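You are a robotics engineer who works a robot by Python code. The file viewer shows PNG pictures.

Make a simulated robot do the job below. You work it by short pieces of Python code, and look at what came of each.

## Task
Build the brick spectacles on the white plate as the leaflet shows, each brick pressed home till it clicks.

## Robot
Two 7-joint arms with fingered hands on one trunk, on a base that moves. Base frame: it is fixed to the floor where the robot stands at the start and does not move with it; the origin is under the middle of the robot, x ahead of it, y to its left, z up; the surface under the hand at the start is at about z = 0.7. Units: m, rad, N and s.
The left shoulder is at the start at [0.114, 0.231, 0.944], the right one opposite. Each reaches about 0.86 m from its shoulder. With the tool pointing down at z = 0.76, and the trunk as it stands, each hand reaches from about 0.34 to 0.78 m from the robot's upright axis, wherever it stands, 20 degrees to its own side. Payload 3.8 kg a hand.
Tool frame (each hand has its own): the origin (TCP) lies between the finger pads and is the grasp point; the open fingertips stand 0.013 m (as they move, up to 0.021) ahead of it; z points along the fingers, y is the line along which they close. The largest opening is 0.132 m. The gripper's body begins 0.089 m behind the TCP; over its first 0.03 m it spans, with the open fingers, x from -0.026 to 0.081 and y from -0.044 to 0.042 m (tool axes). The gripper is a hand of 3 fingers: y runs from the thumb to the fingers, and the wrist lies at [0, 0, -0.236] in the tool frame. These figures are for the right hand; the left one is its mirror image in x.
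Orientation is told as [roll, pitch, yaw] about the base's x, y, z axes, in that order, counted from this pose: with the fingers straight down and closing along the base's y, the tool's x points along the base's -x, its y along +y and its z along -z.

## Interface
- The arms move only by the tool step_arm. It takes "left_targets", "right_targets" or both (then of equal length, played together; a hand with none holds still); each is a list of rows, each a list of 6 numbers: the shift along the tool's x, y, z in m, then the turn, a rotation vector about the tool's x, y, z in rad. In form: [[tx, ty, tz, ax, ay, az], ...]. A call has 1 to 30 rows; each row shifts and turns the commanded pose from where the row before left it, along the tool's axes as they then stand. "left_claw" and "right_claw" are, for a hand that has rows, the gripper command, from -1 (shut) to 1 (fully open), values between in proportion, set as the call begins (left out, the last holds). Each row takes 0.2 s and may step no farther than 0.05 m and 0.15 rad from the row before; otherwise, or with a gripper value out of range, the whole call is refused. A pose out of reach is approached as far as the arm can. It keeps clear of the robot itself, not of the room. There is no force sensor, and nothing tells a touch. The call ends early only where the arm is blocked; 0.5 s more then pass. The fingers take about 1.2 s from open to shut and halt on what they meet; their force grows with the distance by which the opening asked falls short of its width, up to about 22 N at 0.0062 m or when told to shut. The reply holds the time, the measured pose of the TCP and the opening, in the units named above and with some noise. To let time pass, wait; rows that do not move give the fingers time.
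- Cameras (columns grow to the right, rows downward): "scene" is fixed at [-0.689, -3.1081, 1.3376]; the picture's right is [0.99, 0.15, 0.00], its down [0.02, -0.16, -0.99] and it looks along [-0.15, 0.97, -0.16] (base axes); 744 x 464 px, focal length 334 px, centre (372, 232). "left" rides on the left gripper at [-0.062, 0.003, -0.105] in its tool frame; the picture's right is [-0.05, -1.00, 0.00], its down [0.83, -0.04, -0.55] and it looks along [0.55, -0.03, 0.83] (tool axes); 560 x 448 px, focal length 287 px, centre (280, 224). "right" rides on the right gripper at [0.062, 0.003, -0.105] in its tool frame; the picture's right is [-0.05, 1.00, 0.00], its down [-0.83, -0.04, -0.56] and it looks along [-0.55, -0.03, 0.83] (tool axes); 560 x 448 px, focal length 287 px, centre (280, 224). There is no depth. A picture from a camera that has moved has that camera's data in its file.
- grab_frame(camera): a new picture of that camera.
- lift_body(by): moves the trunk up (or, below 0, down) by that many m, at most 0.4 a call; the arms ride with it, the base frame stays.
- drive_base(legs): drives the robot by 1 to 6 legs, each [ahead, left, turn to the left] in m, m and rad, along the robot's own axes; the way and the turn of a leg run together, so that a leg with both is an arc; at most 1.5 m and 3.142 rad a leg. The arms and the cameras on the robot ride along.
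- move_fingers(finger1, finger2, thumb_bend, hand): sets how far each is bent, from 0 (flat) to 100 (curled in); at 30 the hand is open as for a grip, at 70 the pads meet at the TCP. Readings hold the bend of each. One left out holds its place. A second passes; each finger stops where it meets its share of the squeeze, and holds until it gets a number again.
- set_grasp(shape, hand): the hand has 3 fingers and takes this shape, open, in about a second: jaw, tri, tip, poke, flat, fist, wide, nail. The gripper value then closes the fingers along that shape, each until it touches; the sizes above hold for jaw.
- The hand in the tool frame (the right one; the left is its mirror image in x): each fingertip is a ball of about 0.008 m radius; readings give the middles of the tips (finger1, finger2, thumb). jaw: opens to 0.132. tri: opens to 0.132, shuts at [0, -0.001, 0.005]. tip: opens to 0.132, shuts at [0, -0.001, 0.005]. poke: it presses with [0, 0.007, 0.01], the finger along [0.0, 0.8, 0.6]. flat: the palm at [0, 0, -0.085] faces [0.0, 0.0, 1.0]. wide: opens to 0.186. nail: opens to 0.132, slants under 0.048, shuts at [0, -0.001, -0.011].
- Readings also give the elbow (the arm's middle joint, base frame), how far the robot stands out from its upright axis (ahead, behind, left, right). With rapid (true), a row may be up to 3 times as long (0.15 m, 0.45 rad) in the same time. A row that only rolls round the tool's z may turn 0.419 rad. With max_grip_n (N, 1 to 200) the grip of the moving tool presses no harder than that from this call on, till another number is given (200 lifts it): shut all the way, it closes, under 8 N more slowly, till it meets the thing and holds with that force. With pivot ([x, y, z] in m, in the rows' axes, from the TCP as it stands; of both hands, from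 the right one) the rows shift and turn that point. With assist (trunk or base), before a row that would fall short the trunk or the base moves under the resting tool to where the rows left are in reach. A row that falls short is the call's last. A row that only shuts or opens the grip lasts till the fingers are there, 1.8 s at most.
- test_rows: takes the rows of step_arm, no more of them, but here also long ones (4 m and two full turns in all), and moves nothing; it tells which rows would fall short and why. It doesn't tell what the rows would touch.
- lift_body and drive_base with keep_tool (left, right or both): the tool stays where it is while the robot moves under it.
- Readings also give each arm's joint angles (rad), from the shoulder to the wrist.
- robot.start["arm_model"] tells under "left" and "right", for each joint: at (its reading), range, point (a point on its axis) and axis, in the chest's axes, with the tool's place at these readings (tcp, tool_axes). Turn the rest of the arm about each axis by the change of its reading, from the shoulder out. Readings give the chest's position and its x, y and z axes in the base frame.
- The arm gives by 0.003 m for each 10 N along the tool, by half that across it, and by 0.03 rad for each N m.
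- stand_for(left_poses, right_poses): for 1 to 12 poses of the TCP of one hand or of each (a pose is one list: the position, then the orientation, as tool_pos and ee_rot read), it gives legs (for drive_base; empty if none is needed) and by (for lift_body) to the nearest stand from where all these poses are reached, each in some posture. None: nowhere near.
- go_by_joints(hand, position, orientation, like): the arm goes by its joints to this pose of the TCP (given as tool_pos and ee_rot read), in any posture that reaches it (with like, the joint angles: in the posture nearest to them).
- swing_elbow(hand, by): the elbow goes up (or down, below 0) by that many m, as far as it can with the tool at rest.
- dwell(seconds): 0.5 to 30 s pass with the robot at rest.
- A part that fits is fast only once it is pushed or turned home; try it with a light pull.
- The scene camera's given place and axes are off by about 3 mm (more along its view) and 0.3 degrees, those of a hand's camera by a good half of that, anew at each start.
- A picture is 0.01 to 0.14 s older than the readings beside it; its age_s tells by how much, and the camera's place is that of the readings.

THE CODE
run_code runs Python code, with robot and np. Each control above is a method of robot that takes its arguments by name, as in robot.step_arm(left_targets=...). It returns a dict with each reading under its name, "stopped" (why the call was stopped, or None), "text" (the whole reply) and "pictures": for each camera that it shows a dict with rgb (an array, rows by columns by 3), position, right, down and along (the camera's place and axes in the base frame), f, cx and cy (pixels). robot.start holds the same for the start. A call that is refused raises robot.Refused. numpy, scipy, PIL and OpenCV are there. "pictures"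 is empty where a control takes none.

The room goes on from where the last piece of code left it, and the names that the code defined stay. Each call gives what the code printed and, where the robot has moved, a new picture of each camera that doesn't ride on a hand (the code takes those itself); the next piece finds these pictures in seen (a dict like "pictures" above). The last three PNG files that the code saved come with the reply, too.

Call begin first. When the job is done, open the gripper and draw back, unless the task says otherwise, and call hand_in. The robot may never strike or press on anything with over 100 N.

Request:
begin()

```text
The code runs in /workdir/runs/start0.
t: 0.0
left_tool_pos: [0.3973, 0.2922, 0.9677]
left_ee_rot: [-0.001, 0.001, 0.002]
left_width: 0.1319
left_shape: jaw
left_bend: [30.0, 30.0, 30.0]
left_fingertips: [[-0.012, 0.074, 0.0054], [0.0114, 0.0739, 0.0042], [-0.0002, -0.0747, 0.0048]]
left_joint angles: [2.693, 1.682, -1.295, 1.981, -0.949, 2.011, -0.541]
left_elbow: [0.241, 0.5058, 1.0624]
right_tool_pos: [0.4975, -0.0967, 0.9757]
right_ee_rot: [-0.001, 0.001, -0.003]
right_width: 0.132
right_shape: jaw
right_bend: [30.0, 30.0, 30.0]
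right_fingertips: [[0.0121, 0.0735, 0.0051], [-0.0127, 0.0739, 0.0045], [0.0003, -0.0748, 0.004]]
right_joint angles: [2.539, 0.984, -1.11, 1.536, 1.981, -2.011, -0.314]
right_elbow: [0.3901, -0.3396, 1.0745]
trunk travel left (down, up): [-0.225, 0.257]
robot x, y, heading: [-0.0006, -0.0037, -0.0]
stands out: [0.544, 0.301, 0.571, 0.413]
chest position: [0.0698, 0.0001, 0.9315]
chest axes: [[0.8015, 0.0, -0.598], [0.0, 1.0, 0.0], [0.598, 0.0, 0.8015]]
at 0 s; pictures: scene
```

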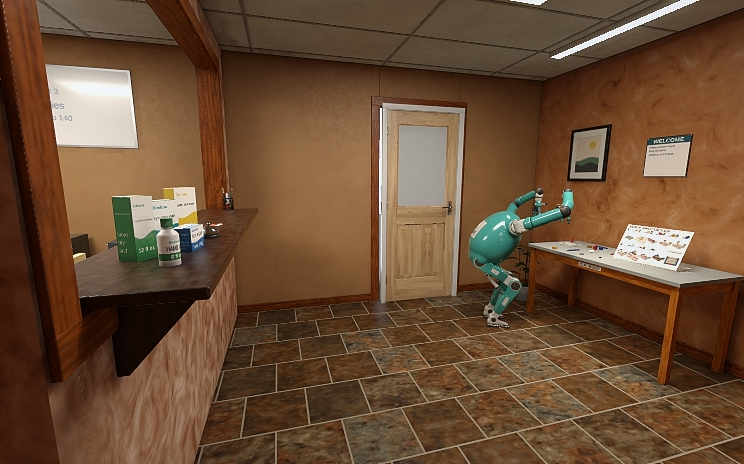

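```python
from PIL import Image
import numpy as np, json
def save(p,name,scale=1):
    im=Image.fromarray(np.asarray(p['rgb']).astype(np.uint8))
    if scale!=1: im=im.resize((int(im.width*scale),int(im.height*scale)),Image.LANCZOS)
    im.save(name)
for c in ['left','right']:
    r=robot.grab_frame(camera=c)
    p=r['pictures'][c]
    save(p,c+'.png',2)
    print({k:v for k,v in p.items() if k!='rgb'})
print(r['text'])
print(robot.start.keys())
print(robot.start['arm_model'])
im=Image.fromarray(robot.start['pictures']['scene']['rgb']).crop((500,170,744,330)).resize((1220,800),Image.LANCZOS);im.save('sc.png')
```

```text
{'position': array([0.4583, 0.295 , 1.0736]), 'right': array([ 5.360e-02, -9.985e-01,  4.000e-04]), 'down': array([-0.8303, -0.0444,  0.5555]), 'along': array([-0.5547, -0.0301, -0.8315]), 'f': 286.7, 'cx': 280.0, 'cy': 224.0, 'age_s': 0.026}
{'position': array([ 0.4355, -0.093 ,  1.0798]), 'right': array([ 5.290e-02,  9.986e-01, -1.000e-04]), 'down': array([ 0.8306, -0.044 ,  0.5552]), 'along': array([ 0.5544, -0.0294, -0.8317]), 'f': 286.7, 'cx': 280.0, 'cy': 224.0, 'age_s': 0.031}
taken
dict_keys(['stopped', 'text', 't', 'left_tool_pos', 'left_ee_rot', 'left_width', 'left_shape', 'left_bend', 'left_fingertips', 'left_joint angles', 'left_elbow', 'right_tool_pos', 'right_ee_rot', 'right_width', 'right_shape', 'right_bend', 'right_fingertips', 'right_joint angles', 'right_elbow', 'trunk travel left (down, up)', 'robot x, y, heading', 'stands out', 'chest position', 'chest axes', 'pictures', 'arm_model'])
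{'left': {'at': [2.69269, 1.6832, -1.29573, 1.98182, -0.94911, 2.00992, -0.54158], 'range': [[-1.15192, 2.96706], [-0.40143, 2.56563], [-2.56563, 2.56563], [0.03491, 2.51327], [-2.86234, 2.86234], [-2.00713, 2.00713], [-3.00197, 3.00197]], 'point': [[0.02, 0.1739, 0.0], [0.0289, 0.2315, 0.037], [0.0367, 0.3174, 0.0806], [0.0598, 0.5045, 0.2082], [0.0754, 0.4494, 0.2899], [0.0995, 0.2926, 0.4155], [0.1324, 0.2925, 0.3714]], 'axis': [[0.0, -0.9553, -0.2955], [-0.9009, -0.1282, 0.4145], [-0.0809, -0.889, -0.4508], [0.9829, 0.004, -0.1842], [-0.1195, 0.775, -0.6206], [0.6865, 0.516, 0.5122], [-0.5983, 0.0007, 0.8012]], 'slides': [False, False, False, False, False, False, False], 'tcp': [0.241, 0.2924, 0.2261], 'tool_axes': [[-0.8012, -0.0007, -0.5983], [-0.0001, 1.0, -0.001], [0.5983, -0.0007, -0.8012]]}, 'right': {'at': [2.53876, 0.98402, -1.11055, 1.53537, 1.9813, -2.00992, -0.31398], 'range': [[-1.15192, 2.96706], [-0.40143, 2.56563], [-2.56563, 2.56563], [0.03491, 2.51327], [-2.86234, 2.86234], [-2.00713, 2.00713], [-3.00197, 3.00197]], 'point': [[0.02, -0.1739, 0.0], [0.0316, -0.2319, 0.0355], [0.0741, -0.2721, 0.1126], [0.1719, -0.3398, 0.3066], [0.1822, -0.2711, 0.3781], [0.1762, -0.0969, 0.4811], [0.2091, -0.0969, 0.437]], 'axis': [[0.0, -0.9553, 0.2955], [0.8237, -0.1676, -0.5417], [0.4395, -0.415, 0.7967], [-0.8971, -0.2472, 0.3662], [-0.0294, 0.8604, 0.5088], [0.7621, -0.3101, 0.5683], [0.5978, 0.0003, -0.8016]], 'slides': [False, False, False, False, False, False, False], 'tcp': [0.3175, -0.0969, 0.2916], 'tool_axes': [[-0.8016, 0.0014, -0.5978], [0.0009, 1.0, 0.001], [0.5978, 0.0003, -0.8016]]}}
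at 0 s; pictures: left.png, right.png, sc.png
```

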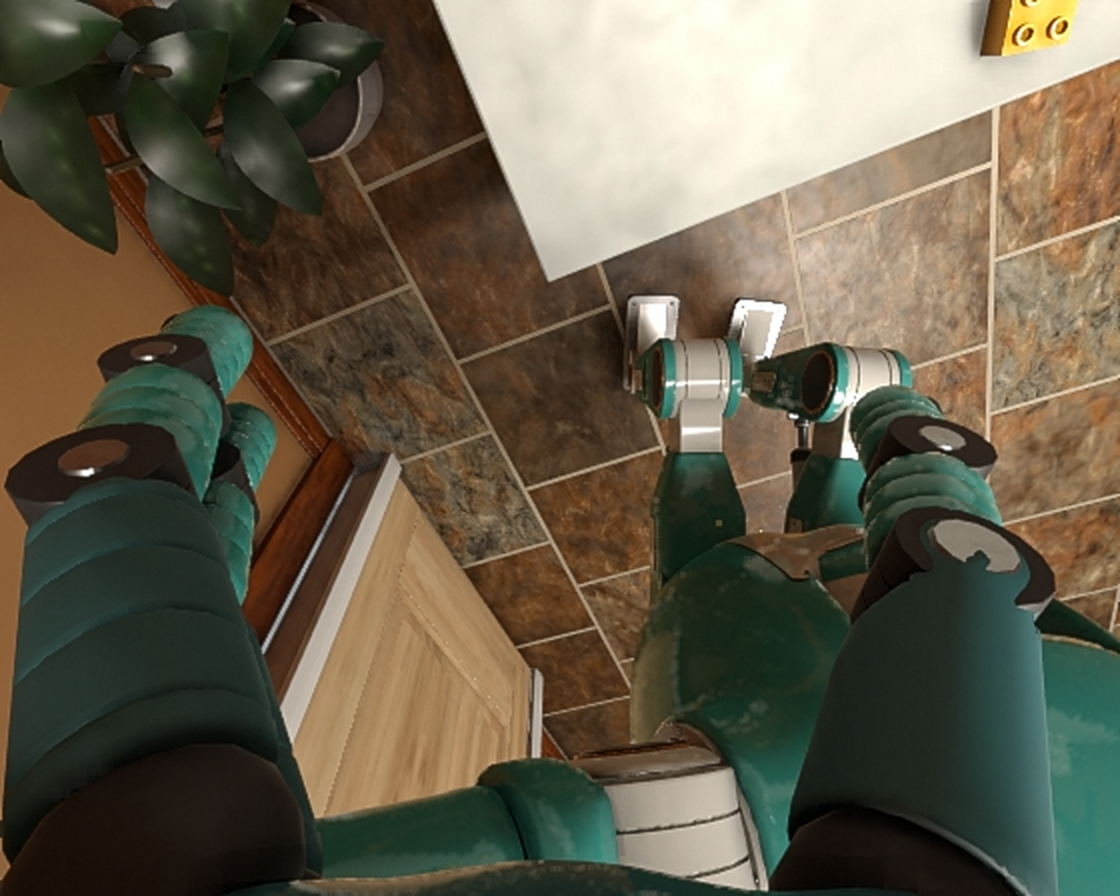

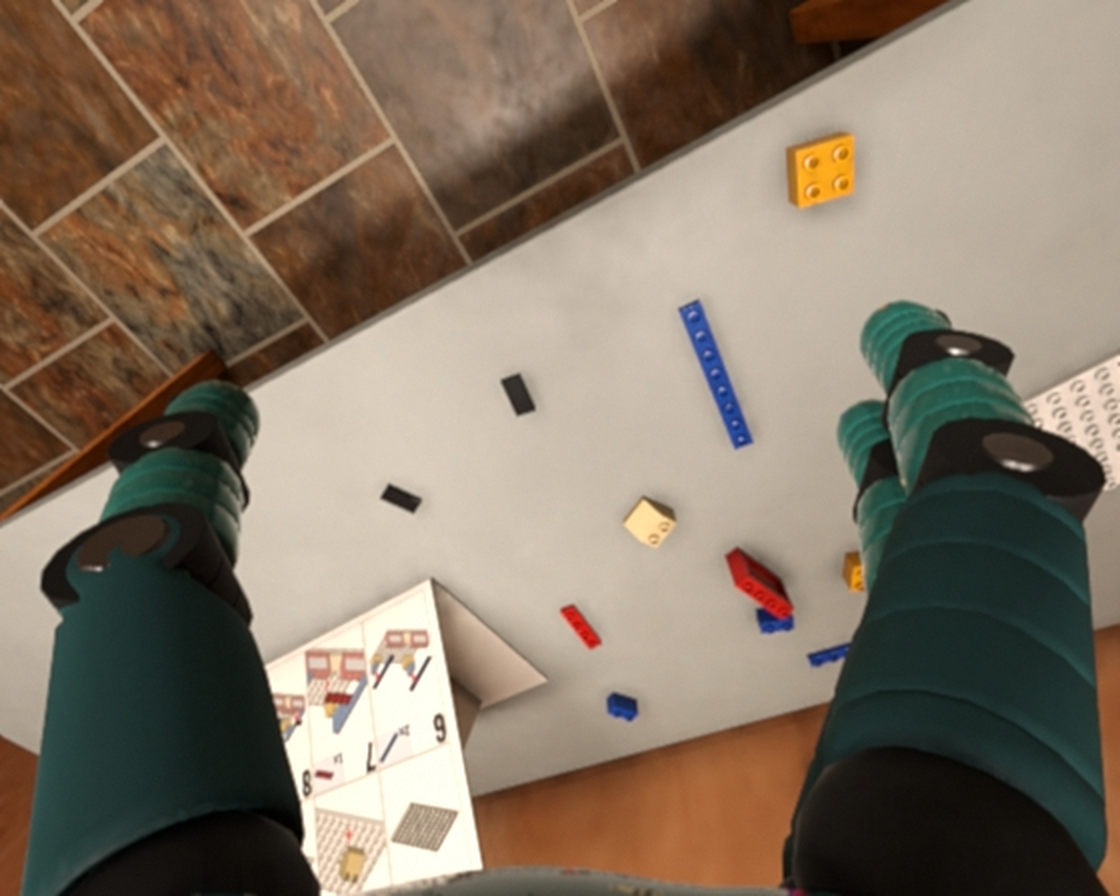

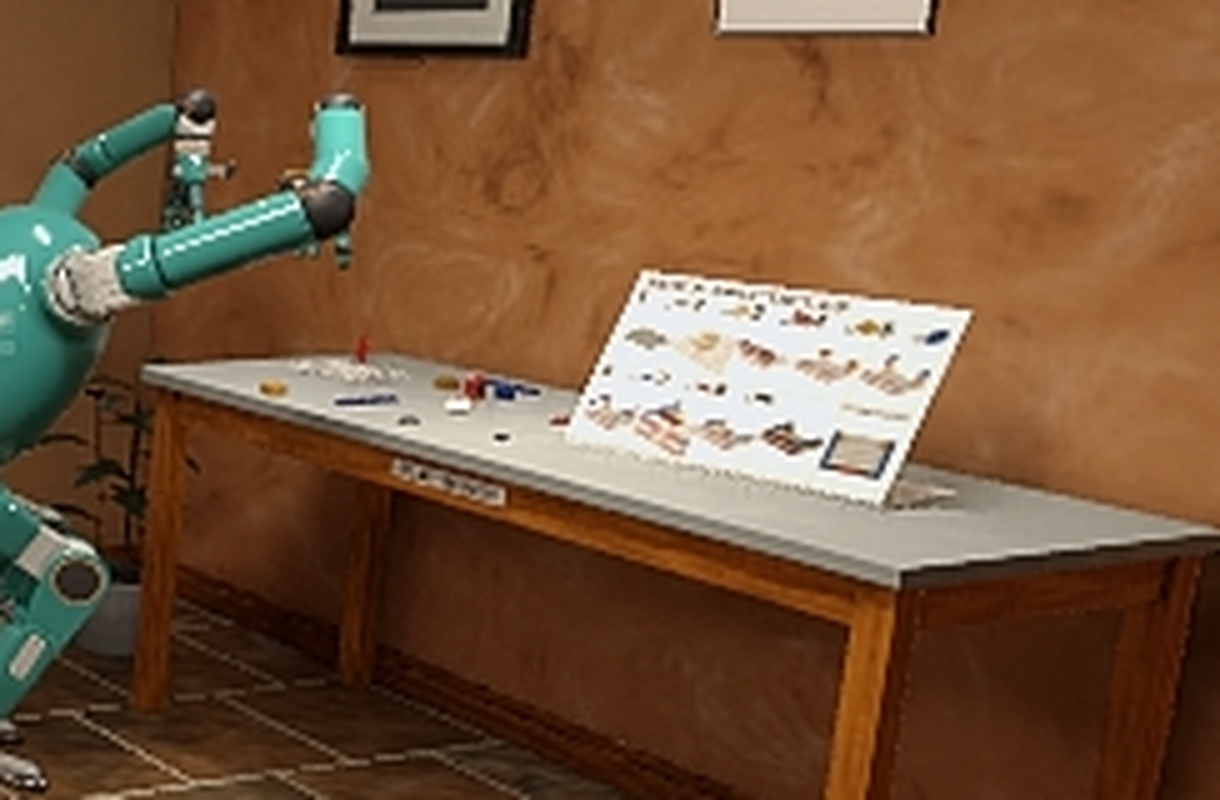

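```python
import cv2
from scipy.spatial.transform import Rotation as Rot
R0=np.diag([-1.,1,-1])
def rpy2R(e): return Rot.from_euler('xyz',e).as_matrix()@R0
def R2rpy(R): return Rot.from_matrix(R@R0.T).as_euler('xyz')
def ray(p,u,v):
    d=p['along']+p['right']*(u-p['cx'])/p['f']+p['down']*(v-p['cy'])/p['f']
    return d/np.linalg.norm(d)
def onz(p,u,v,z):
    d=ray(p,u,v); return p['position']+d*(z-p['position'][2])/d[2]
def proj(p,X):
    X=np.asarray(X,float)-p['position']
    w=X@p['along']
    return np.stack([p['cx']+p['f']*(X@p['right'])/w,p['cy']+p['f']*(X@p['down'])/w],-1)
pr=robot.grab_frame(camera='right')['pictures']['right']
for n,(u,v) in dict(leaf=(430,580),leafback=(546,681),yel=(822,172),bl1=(690,305),bl2=(742,445),blk1=(518,394),blk2=(400,498),tan=(650,522),red=(580,626),blue=(622,706),redb=(760,590),plate=(1030,400),edge1=(250,385),edge2=(950,5),back1=(480,795),back2=(830,705),leafb2=(268,662)).items():
    print(n,onz(pr,u/2,v/2,0.7).round(3))
ps=robot.start['pictures']['scene']
for n,(u,v) in dict(l1=(568,441),l2=(885,507),c1=(142,368),c2=(900,572),c3=(1215,535)).items():
    print(n,onz(ps,500+u/5,170+v/5,0.7).round(3))
```

```text
leaf [ 0.831 -0.236  0.7  ]
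leafback [ 0.994 -0.138  0.7  ]
yel [0.497 0.062 0.7  ]
bl1 [ 0.576 -0.012  0.7  ]
bl2 [0.693 0.038 0.7  ]
blk1 [ 0.638 -0.135  0.7  ]
blk2 [ 0.732 -0.244  0.7  ]
tan [ 0.77  -0.032  0.7  ]
red [ 0.904 -0.098  0.7  ]
blue [ 1.045 -0.055  0.7  ]
redb [0.861 0.076 0.7  ]
plate [0.664 0.25  0.7  ]
edge1 [ 0.62  -0.333  0.7  ]
edge2 [0.42  0.113 0.7  ]
back1 [ 1.24  -0.243  0.7  ]
back2 [1.056 0.181 0.7  ]
leafb2 [ 0.945 -0.43   0.7  ]
l1 [ 0.809 -0.281  0.7  ]
l2 [ 1.03  -0.623  0.7  ]
c1 [0.321 0.232 0.7  ]
c2 [ 0.842 -0.932  0.7  ]
c3 [ 1.354 -0.702  0.7  ]
at 0 s; pictures: none, as the robot has not moved
```

```python
S={'last':robot.start}
def upd(r):
    if 'right_tool_pos' in r: S['last']=r
    return r
def pose(h):
    r=S['last']; return np.array(r[h+'_tool_pos']),rpy2R(r[h+'_ee_rot'])
def mkrows(p0,Ra,p1,Rb,step=0.04,astep=0.12,nmin=1):
    rv=Rot.from_matrix(Ra.T@Rb).as_rotvec()
    n=int(max(nmin,np.ceil(np.linalg.norm(p1-p0)/step),np.ceil(np.linalg.norm(rv)/astep)))
    rows=[];R=Ra.copy()
    for i in range(n):
        rows.append(list(R.T@((p1-p0)/n))+list(rv/n))
        R=R@Rot.from_rotvec(rv/n).as_matrix()
    return [[float(x) for x in r] for r in rows]
def brief(r,h):
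    print('t',r.get('t'),h,np.round(r[h+'_tool_pos'],4),np.round(r[h+'_ee_rot'],3),'w',r[h+'_width'],'stopped',r['stopped'])
def move(h,p1,Rb=None,step=0.04,astep=0.12,quiet=False,**kw):
    p0,Ra=pose(h)
    if Rb is None: Rb=Ra
    rows=mkrows(p0,Ra,np.array(p1,float),Rb,step,astep)
    while rows:
        r=upd(robot.step_arm(**{h+'_targets':rows[:30]},**kw)); rows=rows[30:]
        if r['stopped']: break
    if not quiet or r['stopped']: brief(r,h)
    return r
def test(h,p1,Rb=None):
    p0,Ra=pose(h)
    if Rb is None: Rb=Ra
    rows=mkrows(p0,Ra,np.array(p1,float),Rb,0.1,0.3)
    r=robot.test_rows(**{h+'_targets':rows}); print(r['text']); return r
def snap(c,name=None,scale=2,flip=None):
    p=robot.grab_frame(camera=c)['pictures'][c]
    if name:
        im=Image.fromarray(np.asarray(p['rgb']).astype(np.uint8))
        if flip or (flip is None and c=='right'): im=im.rotate(180)
        im.resize((int(im.width*scale),int(im.height*scale)),Image.LANCZOS).save(name)
    return p
Rl=rpy2R([0,-0.40,0.47])
print(Rl)
tgt=np.array([0.72,-0.53,0.92])
test('right',tgt,Rl)
```

```text
[[-8.21188774e-01 -4.52886285e-01  3.47193045e-01]
 [-4.17135892e-01  8.91568288e-01  1.76362227e-01]
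 [-3.89418342e-01 -1.38777878e-17 -9.21060994e-01]]
right hand would fall short: row 5 (row 5: the arm is stretched; short by 0.045 m and 0.052 rad; no clear posture reaches the last pose from here; it does with the base 0.1 m ahead and 0.0 to the left; it does with the tool turned by [-0.436, -0.227, -0.209] rad about the base axes; with assist the robot looks for a place from which the rows are in reach)
right fingertips at the last pose, as now bent (base frame): [[0.679, -0.468, 0.91], [0.699, -0.458, 0.919], [0.757, -0.596, 0.916]]
at 0 s; pictures: scene
```

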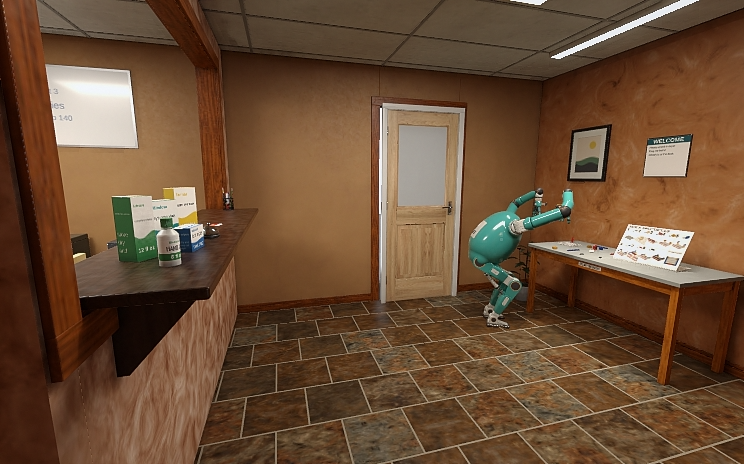

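```python
r=upd(robot.drive_base(legs=[[0,0,0.42],[0,-0.45,0]]))
print(r['text'])
N=np.array([np.cos(0.42),np.sin(0.42),0]);T=np.array([-np.sin(0.42),np.cos(0.42),0]);Z=np.array([0,0,1.])
def nt(n,t,z): return n*N+t*T+z*Z
Rl=rpy2R([0,-0.40,0.44])
test('right',nt(0.52,-0.77,0.92),Rl)
```

```text
t: 5.5
left_tool_pos: [0.4222, 0.0318, 0.9693]
left_ee_rot: [0.0, -0.001, 0.431]
left_width: 0.1319
left_shape: jaw
left_bend: [30.0, 30.0, 30.0]
left_fingertips: [[-0.012, 0.074, 0.0054], [0.0114, 0.0739, 0.0042], [-0.0002, -0.0747, 0.0048]]
left_joint angles: [2.693, 1.682, -1.295, 1.981, -0.949, 2.011, -0.541]
left_elbow: [0.1895, 0.1587, 1.0636]
right_tool_pos: [0.6761, -0.2804, 0.9749]
right_ee_rot: [0.003, -0.001, 0.432]
right_width: 0.132
right_shape: jaw
right_bend: [30.0, 30.0, 30.0]
right_fingertips: [[0.0121, 0.0735, 0.0051], [-0.0127, 0.0739, 0.0045], [0.0003, -0.0748, 0.004]]
right_joint angles: [2.539, 0.984, -1.11, 1.536, 1.981, -2.011, -0.314]
right_elbow: [0.6811, -0.5433, 1.077]
trunk travel left (down, up): [-0.225, 0.257]
robot x, y, heading: [0.1866, -0.4004, 0.432]
stands out: [0.544, 0.301, 0.571, 0.413]
chest position: [0.2473, -0.3725, 0.931]
chest axes: [[0.7275, 0.3363, -0.598], [-0.4193, 0.9079, 0.0005], [0.5431, 0.2503, 0.8015]]
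every row is in reach
right fingertips at the last pose, as now bent (base frame): [[0.749, -0.427, 0.912], [0.769, -0.418, 0.921], [0.822, -0.558, 0.918]]
at 6 s; pictures: scene
```

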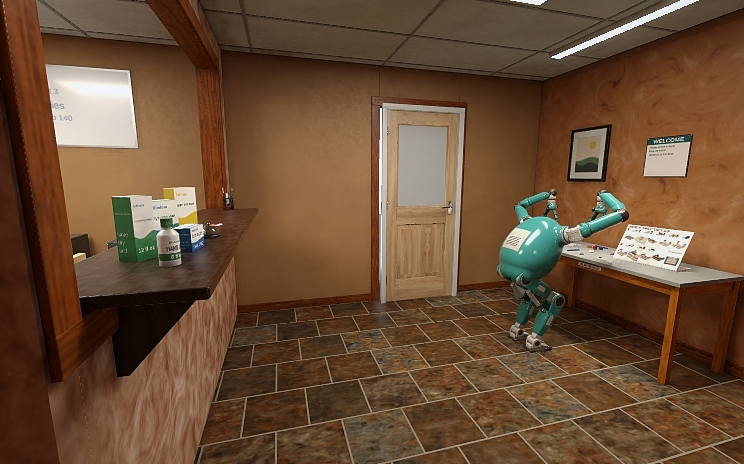

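```python
r=move('right',nt(0.52,-0.77,0.92),Rl)
r=upd(robot.set_grasp(shape='wide',hand='right'))
p=snap('right','a.png',2)
```

```text
t 7.4 right [ 0.788  -0.4893  0.9213] [-0.003 -0.397  0.442] w 0.132 stopped None
at 8 s; pictures: scene, a.png
```

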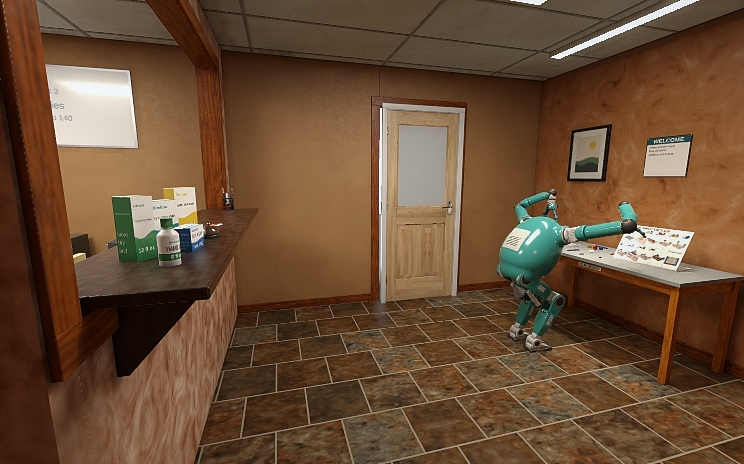

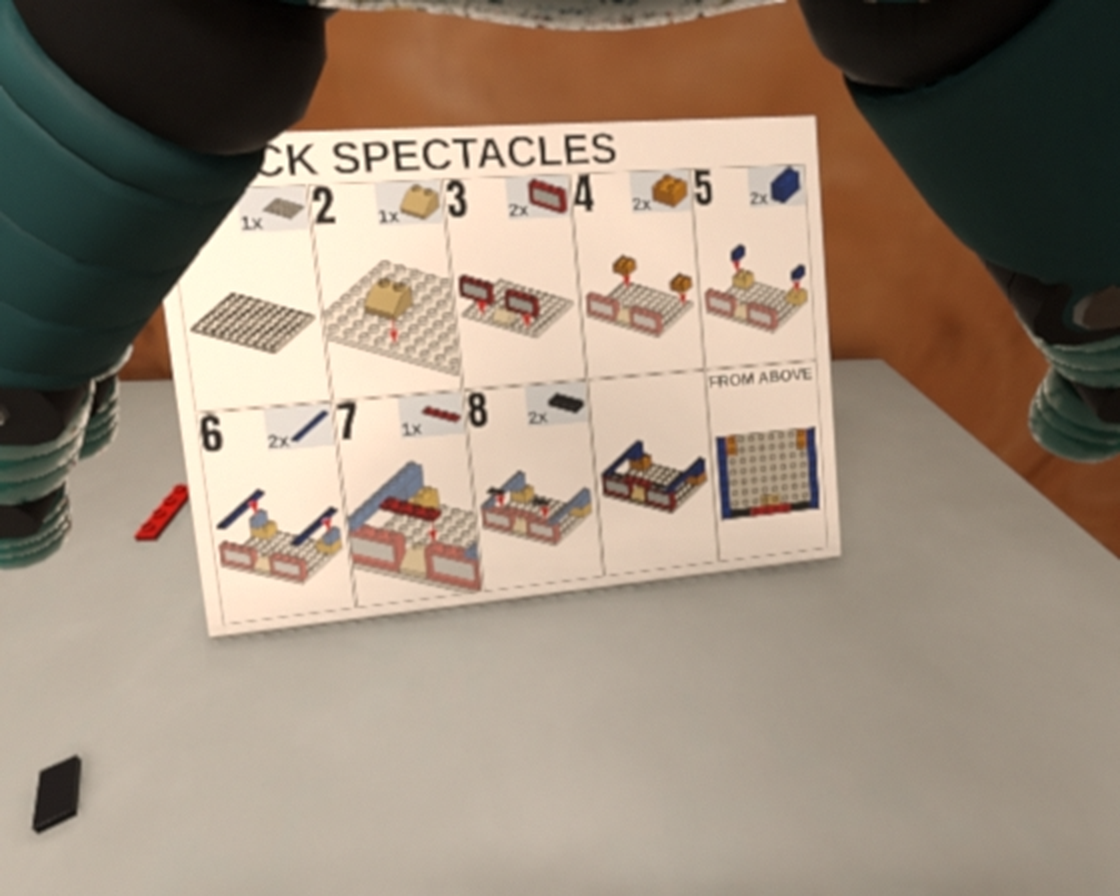

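```python
def uf(u,v,s=2): return 560-u/s,448-v/s   # from flipped, scaled picture
A=onz(p,*uf(209,636),0.702);B=onz(p,*uf(841,555),0.702)
ex=(B-A)/np.linalg.norm(B-A);print(A,B,np.linalg.norm(B-A))
d=ray(p,*uf(815,116)); s=((B-p['position'])@ex)/(d@ex); C=p['position']+s*d
print(C,np.linalg.norm(C-B))
ey=(C-B)/np.linalg.norm(C-B); en=np.cross(ex,ey);print(ex,ey,en,np.arctan2(-en[1],-en[0]))
LF=dict(A=A,ex=ex,ey=ey,en=en,W=np.linalg.norm(B-A),H=np.linalg.norm(C-B))
def warp(p,O,ax,ay,w,h,res):
    xs=(np.arange(int(w/res))+.5)*res;ys=(np.arange(int(h/res))+.5)*res
    X,Y=np.meshgrid(xs,ys[::-1])
    P=O+X[...,None]*ax+Y[...,None]*ay
    uv=(proj(p,P)-0.5).astype(np.float32)
    return cv2.remap(np.asarray(p['rgb']).astype(np.uint8),uv[...,0],uv[...,1],cv2.INTER_CUBIC)
Image.fromarray(warp(p,A,ex,ey,LF['W'],LF['H'],0.0004)).save('a.png')
```

```text
[ 0.82929156 -0.22890214  0.702     ] [ 1.05034501 -0.59325595  0.702     ] 0.42616701678900215
[ 1.18026746 -0.514432    0.96539777] 0.3040911752169812
[ 0.51870146 -0.85495544  0.        ] [0.42724833 0.25921156 0.86618025] [-0.74054551 -0.44928896  0.4997317 ] 0.5453314097142183
at 8 s; pictures: a.png
```

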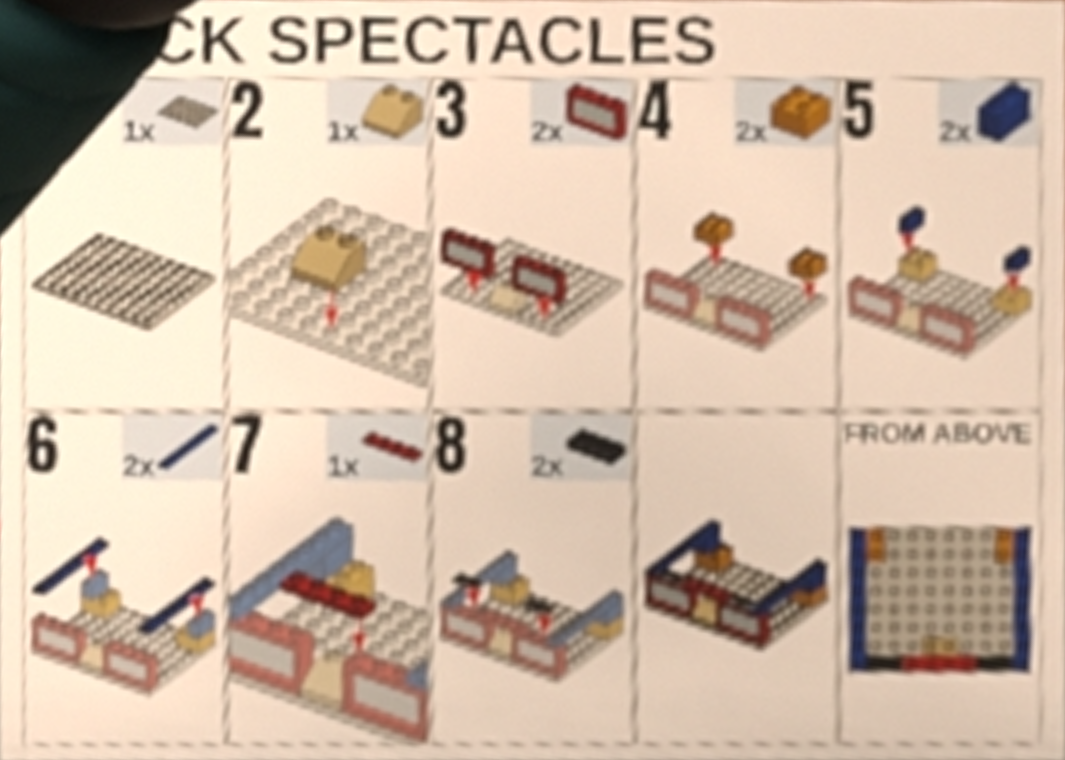

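```python
CAMP={'right':np.array([0.062,0.003,-0.105]),'left':np.array([-0.062,0.003,-0.105])}
Rl=rpy2R([0,-0.42,0.545])
def leafpose(x,y,d=0.17):
    Pt=LF['A']+x*LF['ex']+y*LF['ey']
    cam=Pt+LF['en']*d
    return cam-Rl@CAMP['right']
for x,y in [(0.13,0.2),(0.27,0.2),(0.35,0.2),(0.35,0.07),(0.22,0.07),(0.09,0.07)]:
    q=leafpose(x,y); print(q.round(3)); test('right',q,Rl)
```

```text
[ 0.943 -0.316  0.89 ]
every row is in reach
right fingertips at the last pose, as now bent (base frame): [[0.878, -0.238, 0.896], [0.896, -0.227, 0.906], [0.991, -0.407, 0.904]]
[ 1.015 -0.435  0.89 ]
every row is in reach
right fingertips at the last pose, as now bent (base frame): [[0.95, -0.358, 0.895], [0.969, -0.346, 0.905], [1.064, -0.526, 0.903]]
[ 1.057 -0.504  0.89 ]
every row is in reach
right fingertips at the last pose, as now bent (base frame): [[0.992, -0.426, 0.895], [1.011, -0.415, 0.905], [1.106, -0.595, 0.903]]
[ 1.001 -0.537  0.777]
every row is in reach
right fingertips at the last pose, as now bent (base frame): [[0.937, -0.46, 0.783], [0.955, -0.448, 0.792], [1.05, -0.628, 0.791]]
[ 0.934 -0.426  0.777]
every row is in reach
right fingertips at the last pose, as now bent (base frame): [[0.869, -0.349, 0.783], [0.888, -0.337, 0.793], [0.983, -0.517, 0.791]]
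[ 0.867 -0.315  0.777]
every row is in reach
right fingertips at the last pose, as now bent (base frame): [[0.801, -0.238, 0.783], [0.82, -0.226, 0.793], [0.915, -0.406, 0.791]]
at 8 s; pictures: scene
```

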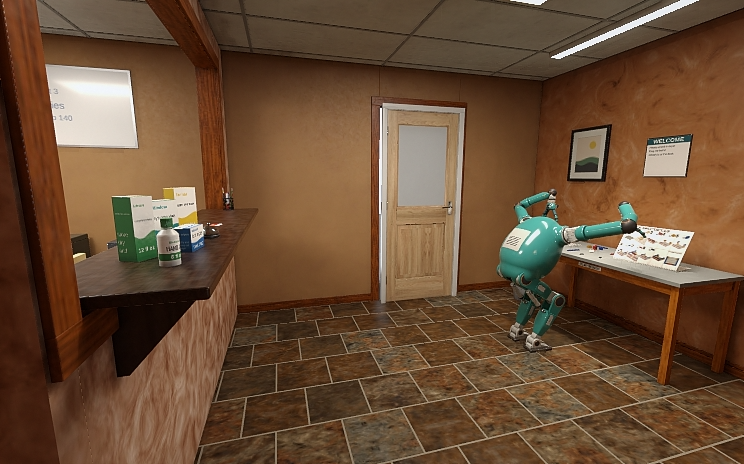

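```python
LP={}
def leafshot(x,y,name,w=0.19,h=0.13,d=0.165):
    move('right',leafpose(x,y,d),Rl)
    robot.dwell(seconds=0.5)
    ps=[snap('right') for i in range(4)]
    p=dict(ps[-1]); p['rgb']=np.mean([q['rgb'] for q in ps],0)
    LP[name]=p
    Image.fromarray(warp(p,LF['A']+(x-w/2)*LF['ex']+(y-h/2)*LF['ey'],LF['ex'],LF['ey'],w,h,0.00016)).save(name+'.png')
leafshot(0.09,0.215,'l1');leafshot(0.215,0.215,'l2');leafshot(0.34,0.215,'l3')
```

```text
t 10.1 right [ 0.9331 -0.2771  0.9002] [ 0.005 -0.419  0.549] w 0.186 stopped None
t 11.9 right [ 0.997  -0.3835  0.9003] [-0.001 -0.42   0.542] w 0.186 stopped None
t 13.7 right [ 1.0616 -0.4879  0.8993] [ 0.001 -0.417  0.543] w 0.186 stopped None
at 14 s; pictures: scene, l1.png, l2.png, l3.png
```

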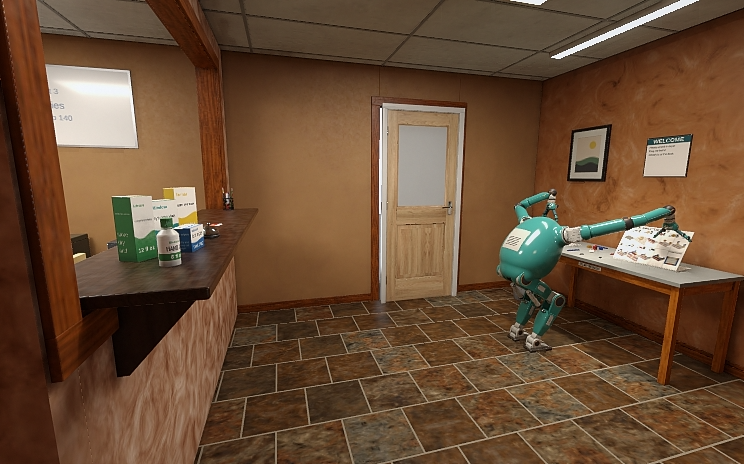

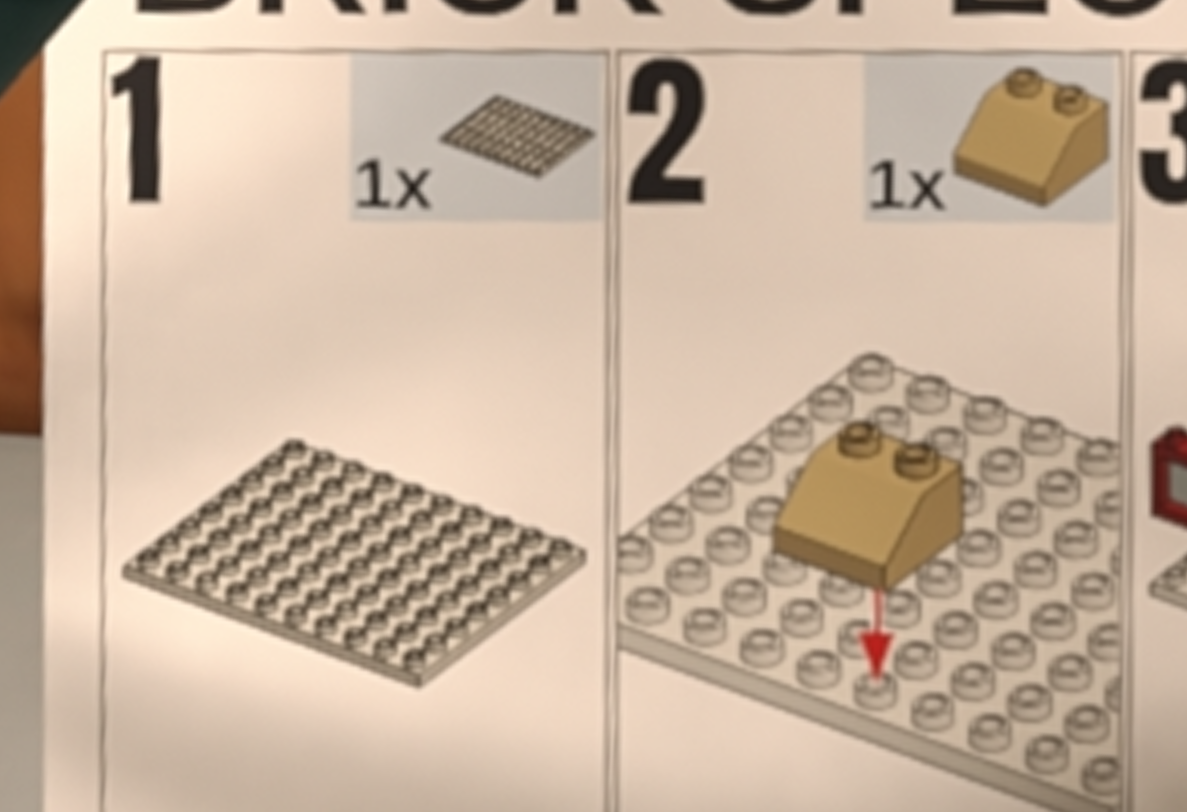

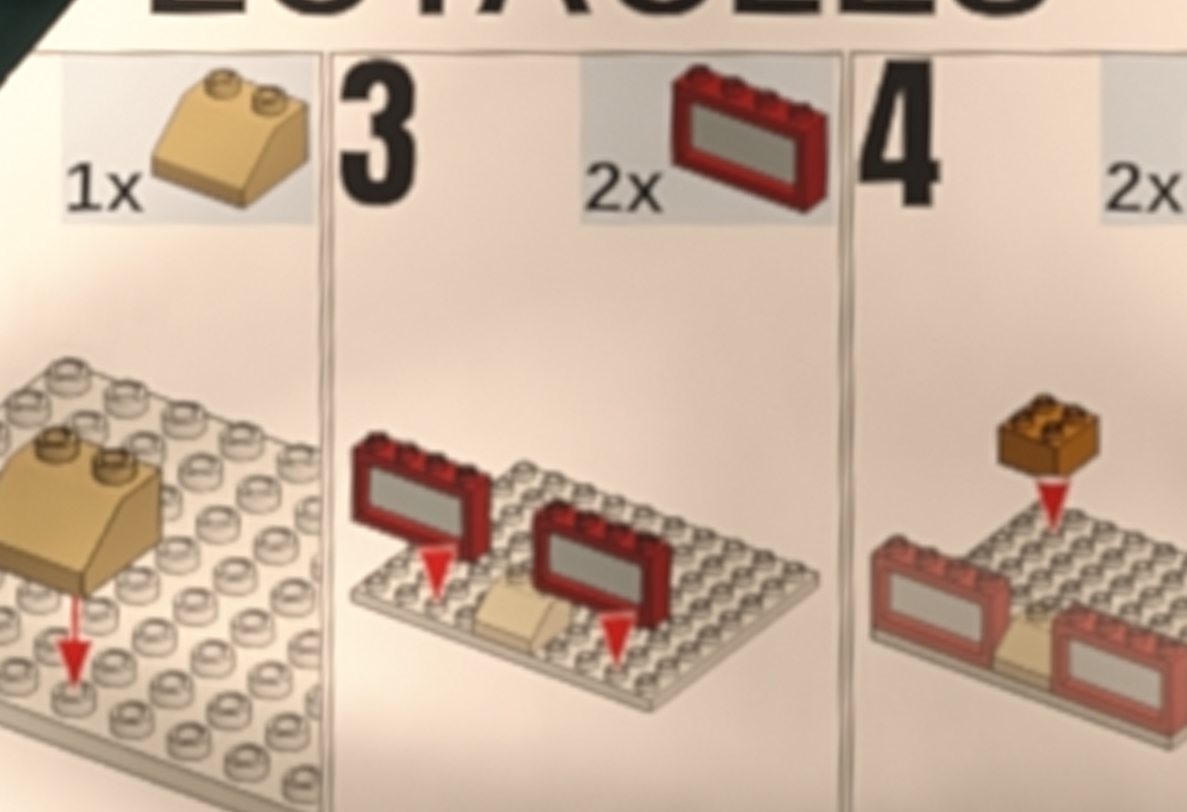

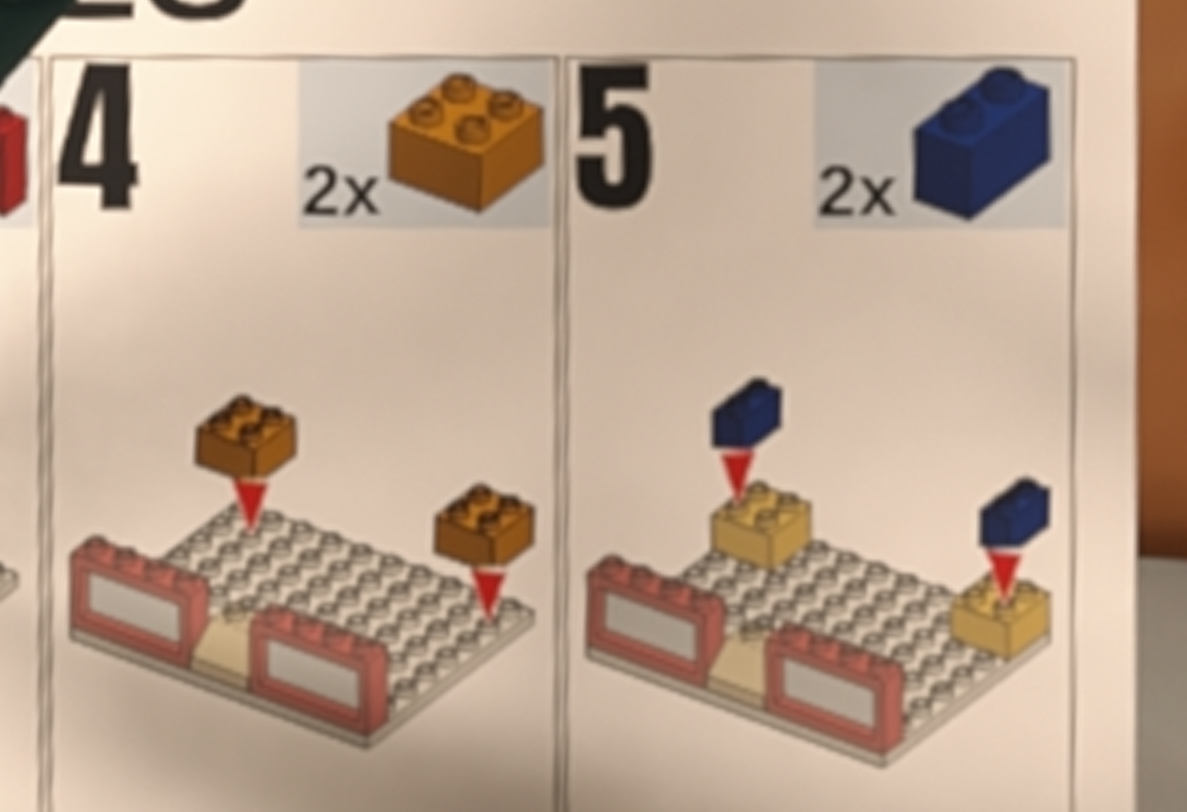

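```python
leafshot(0.335,0.075,'l4');leafshot(0.215,0.075,'l5');leafshot(0.095,0.075,'l6')
move('right',leafpose(0.1,0.16,0.3),Rl)
```

```text
t 15.6 right [ 0.9994 -0.5205  0.7784] [ 0.002 -0.424  0.547] w 0.186 stopped None
t 17.2 right [ 0.9396 -0.4176  0.7807] [-0.006 -0.417  0.546] w 0.186 stopped None
t 18.9 right [ 0.874  -0.3163  0.779 ] [ 0.004 -0.421  0.544] w 0.186 stopped None
t 20.6 right [ 0.8108 -0.3604  0.9193] [-0.005 -0.421  0.546] w 0.186 stopped None
at 21 s; pictures: scene, l4.png, l5.png, l6.png
```

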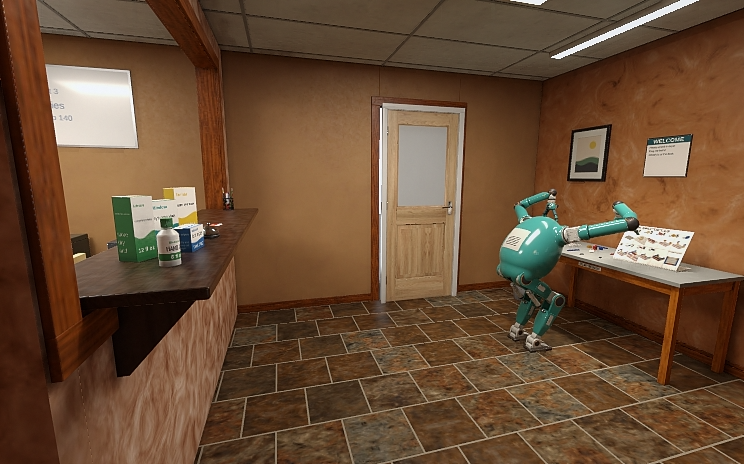

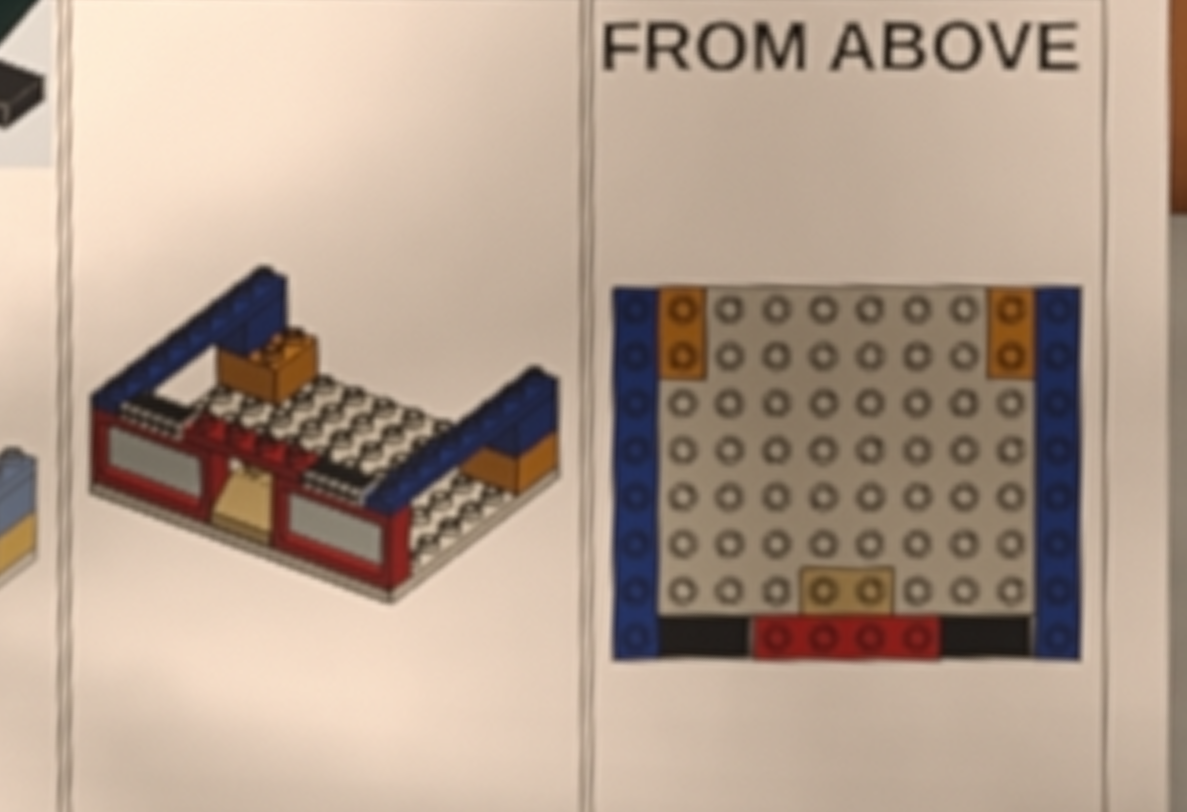

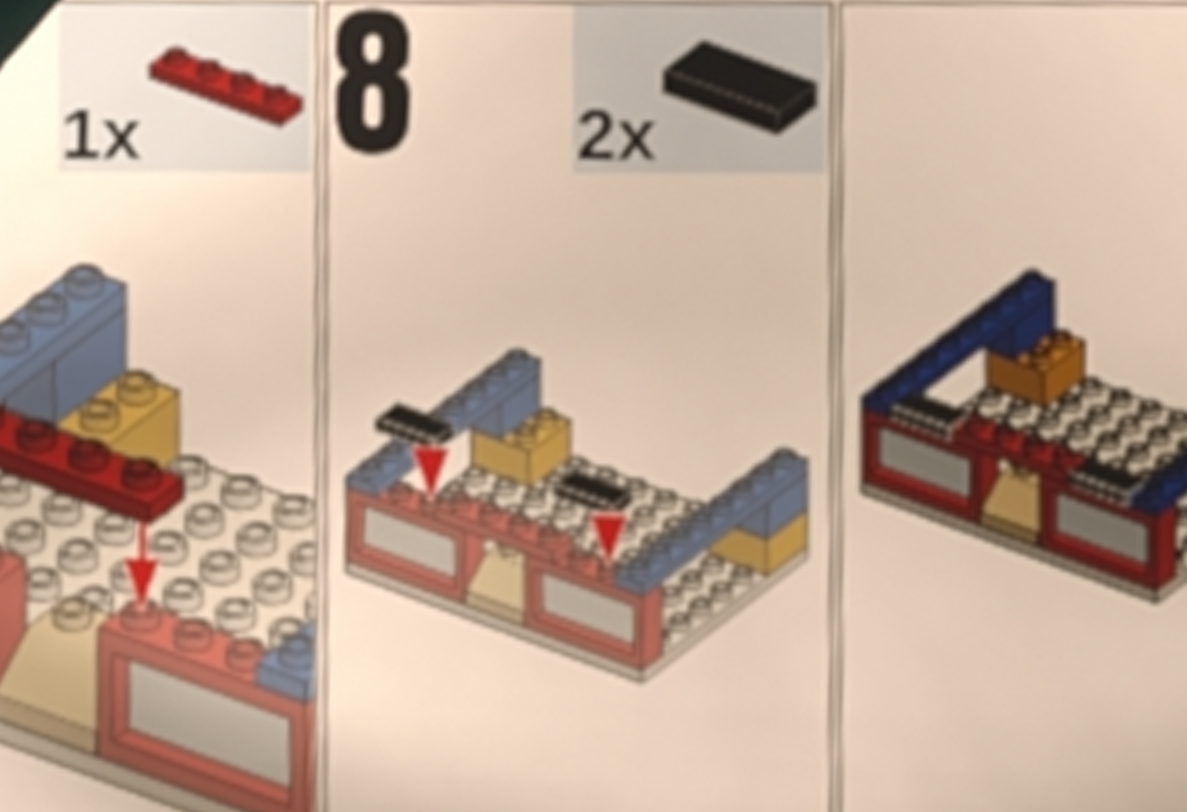

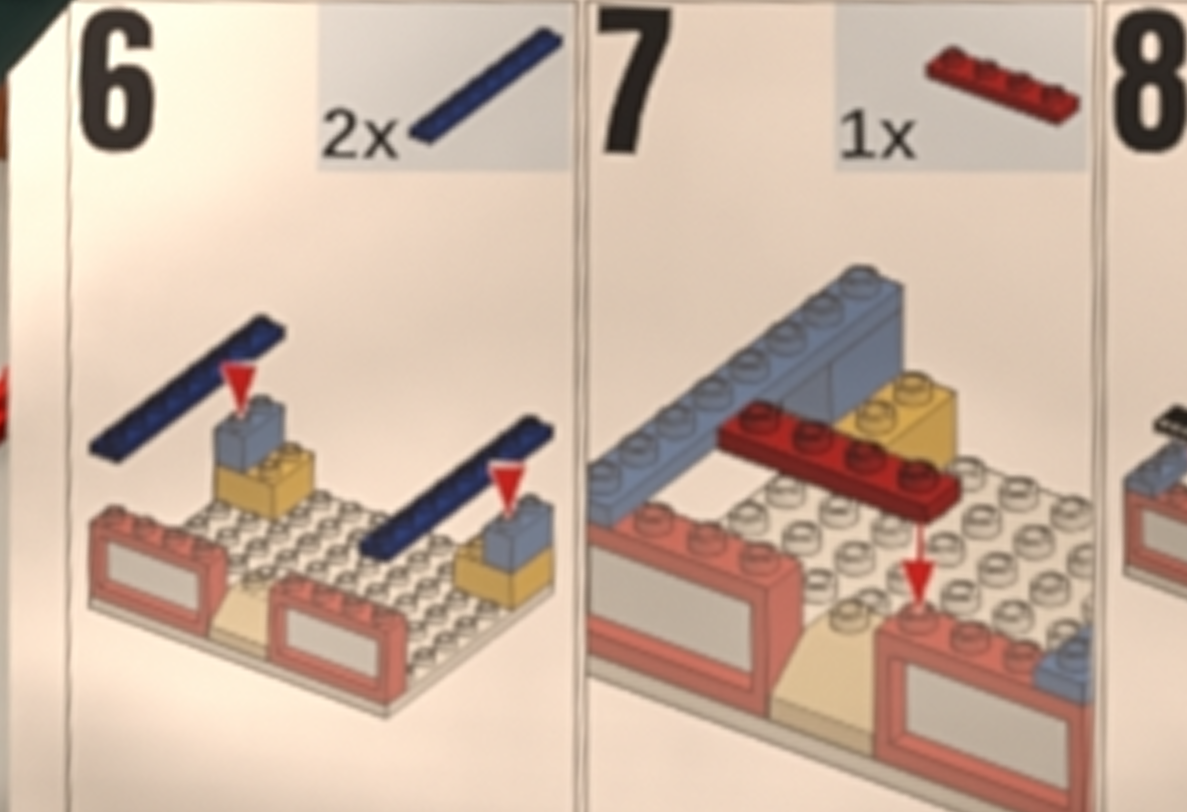

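```python
move('right',nt(0.48,-0.6,0.96),rpy2R([0,0,0.43]))
r=upd(robot.drive_base(legs=[[0.05,0.35,0]]))
print(r['text'])
p=snap('right','a.png',2)
pl=snap('left','b.png',1.5)
```

```text
t 21.9 right [ 0.6833 -0.3526  0.9593] [0.    0.    0.434] w 0.186 stopped None
t: 25.6
left_tool_pos: [0.323, 0.3666, 0.9693]
left_ee_rot: [0.0, -0.001, 0.431]
left_width: 0.1319
left_shape: jaw
left_bend: [30.0, 30.0, 30.0]
left_fingertips: [[-0.012, 0.074, 0.0054], [0.0114, 0.0739, 0.0042], [-0.0002, -0.0747, 0.0048]]
left_joint angles: [2.686, 1.682, -1.285, 1.979, -0.948, 2.014, -0.539]
left_elbow: [0.0925, 0.4941, 1.061]
right_tool_pos: [0.5825, -0.0167, 0.9613]
right_ee_rot: [0.0, 0.002, 0.434]
right_width: 0.186
right_shape: wide
right_bend: [2.0, 2.0, 0.0]
right_fingertips: [[0.0122, 0.1031, -0.0122], [-0.0126, 0.1013, -0.0131], [-0.0003, -0.1013, -0.0161]]
right_joint angles: [2.578, 1.237, -1.225, 1.742, 2.077, -1.934, -0.379]
right_elbow: [0.5753, -0.2947, 1.0775]
trunk travel left (down, up): [-0.224, 0.257]
robot x, y, heading: [0.0843, -0.065, 0.434]
stands out: [0.521, 0.301, 0.571, 0.478]
chest position: [0.1477, -0.0362, 0.9308]
chest axes: [[0.7276, 0.3353, -0.5985], [-0.4184, 0.9083, 0.0002], [0.5436, 0.2503, 0.8011]]
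at 26 s; pictures: scene, a.png, b.png
```

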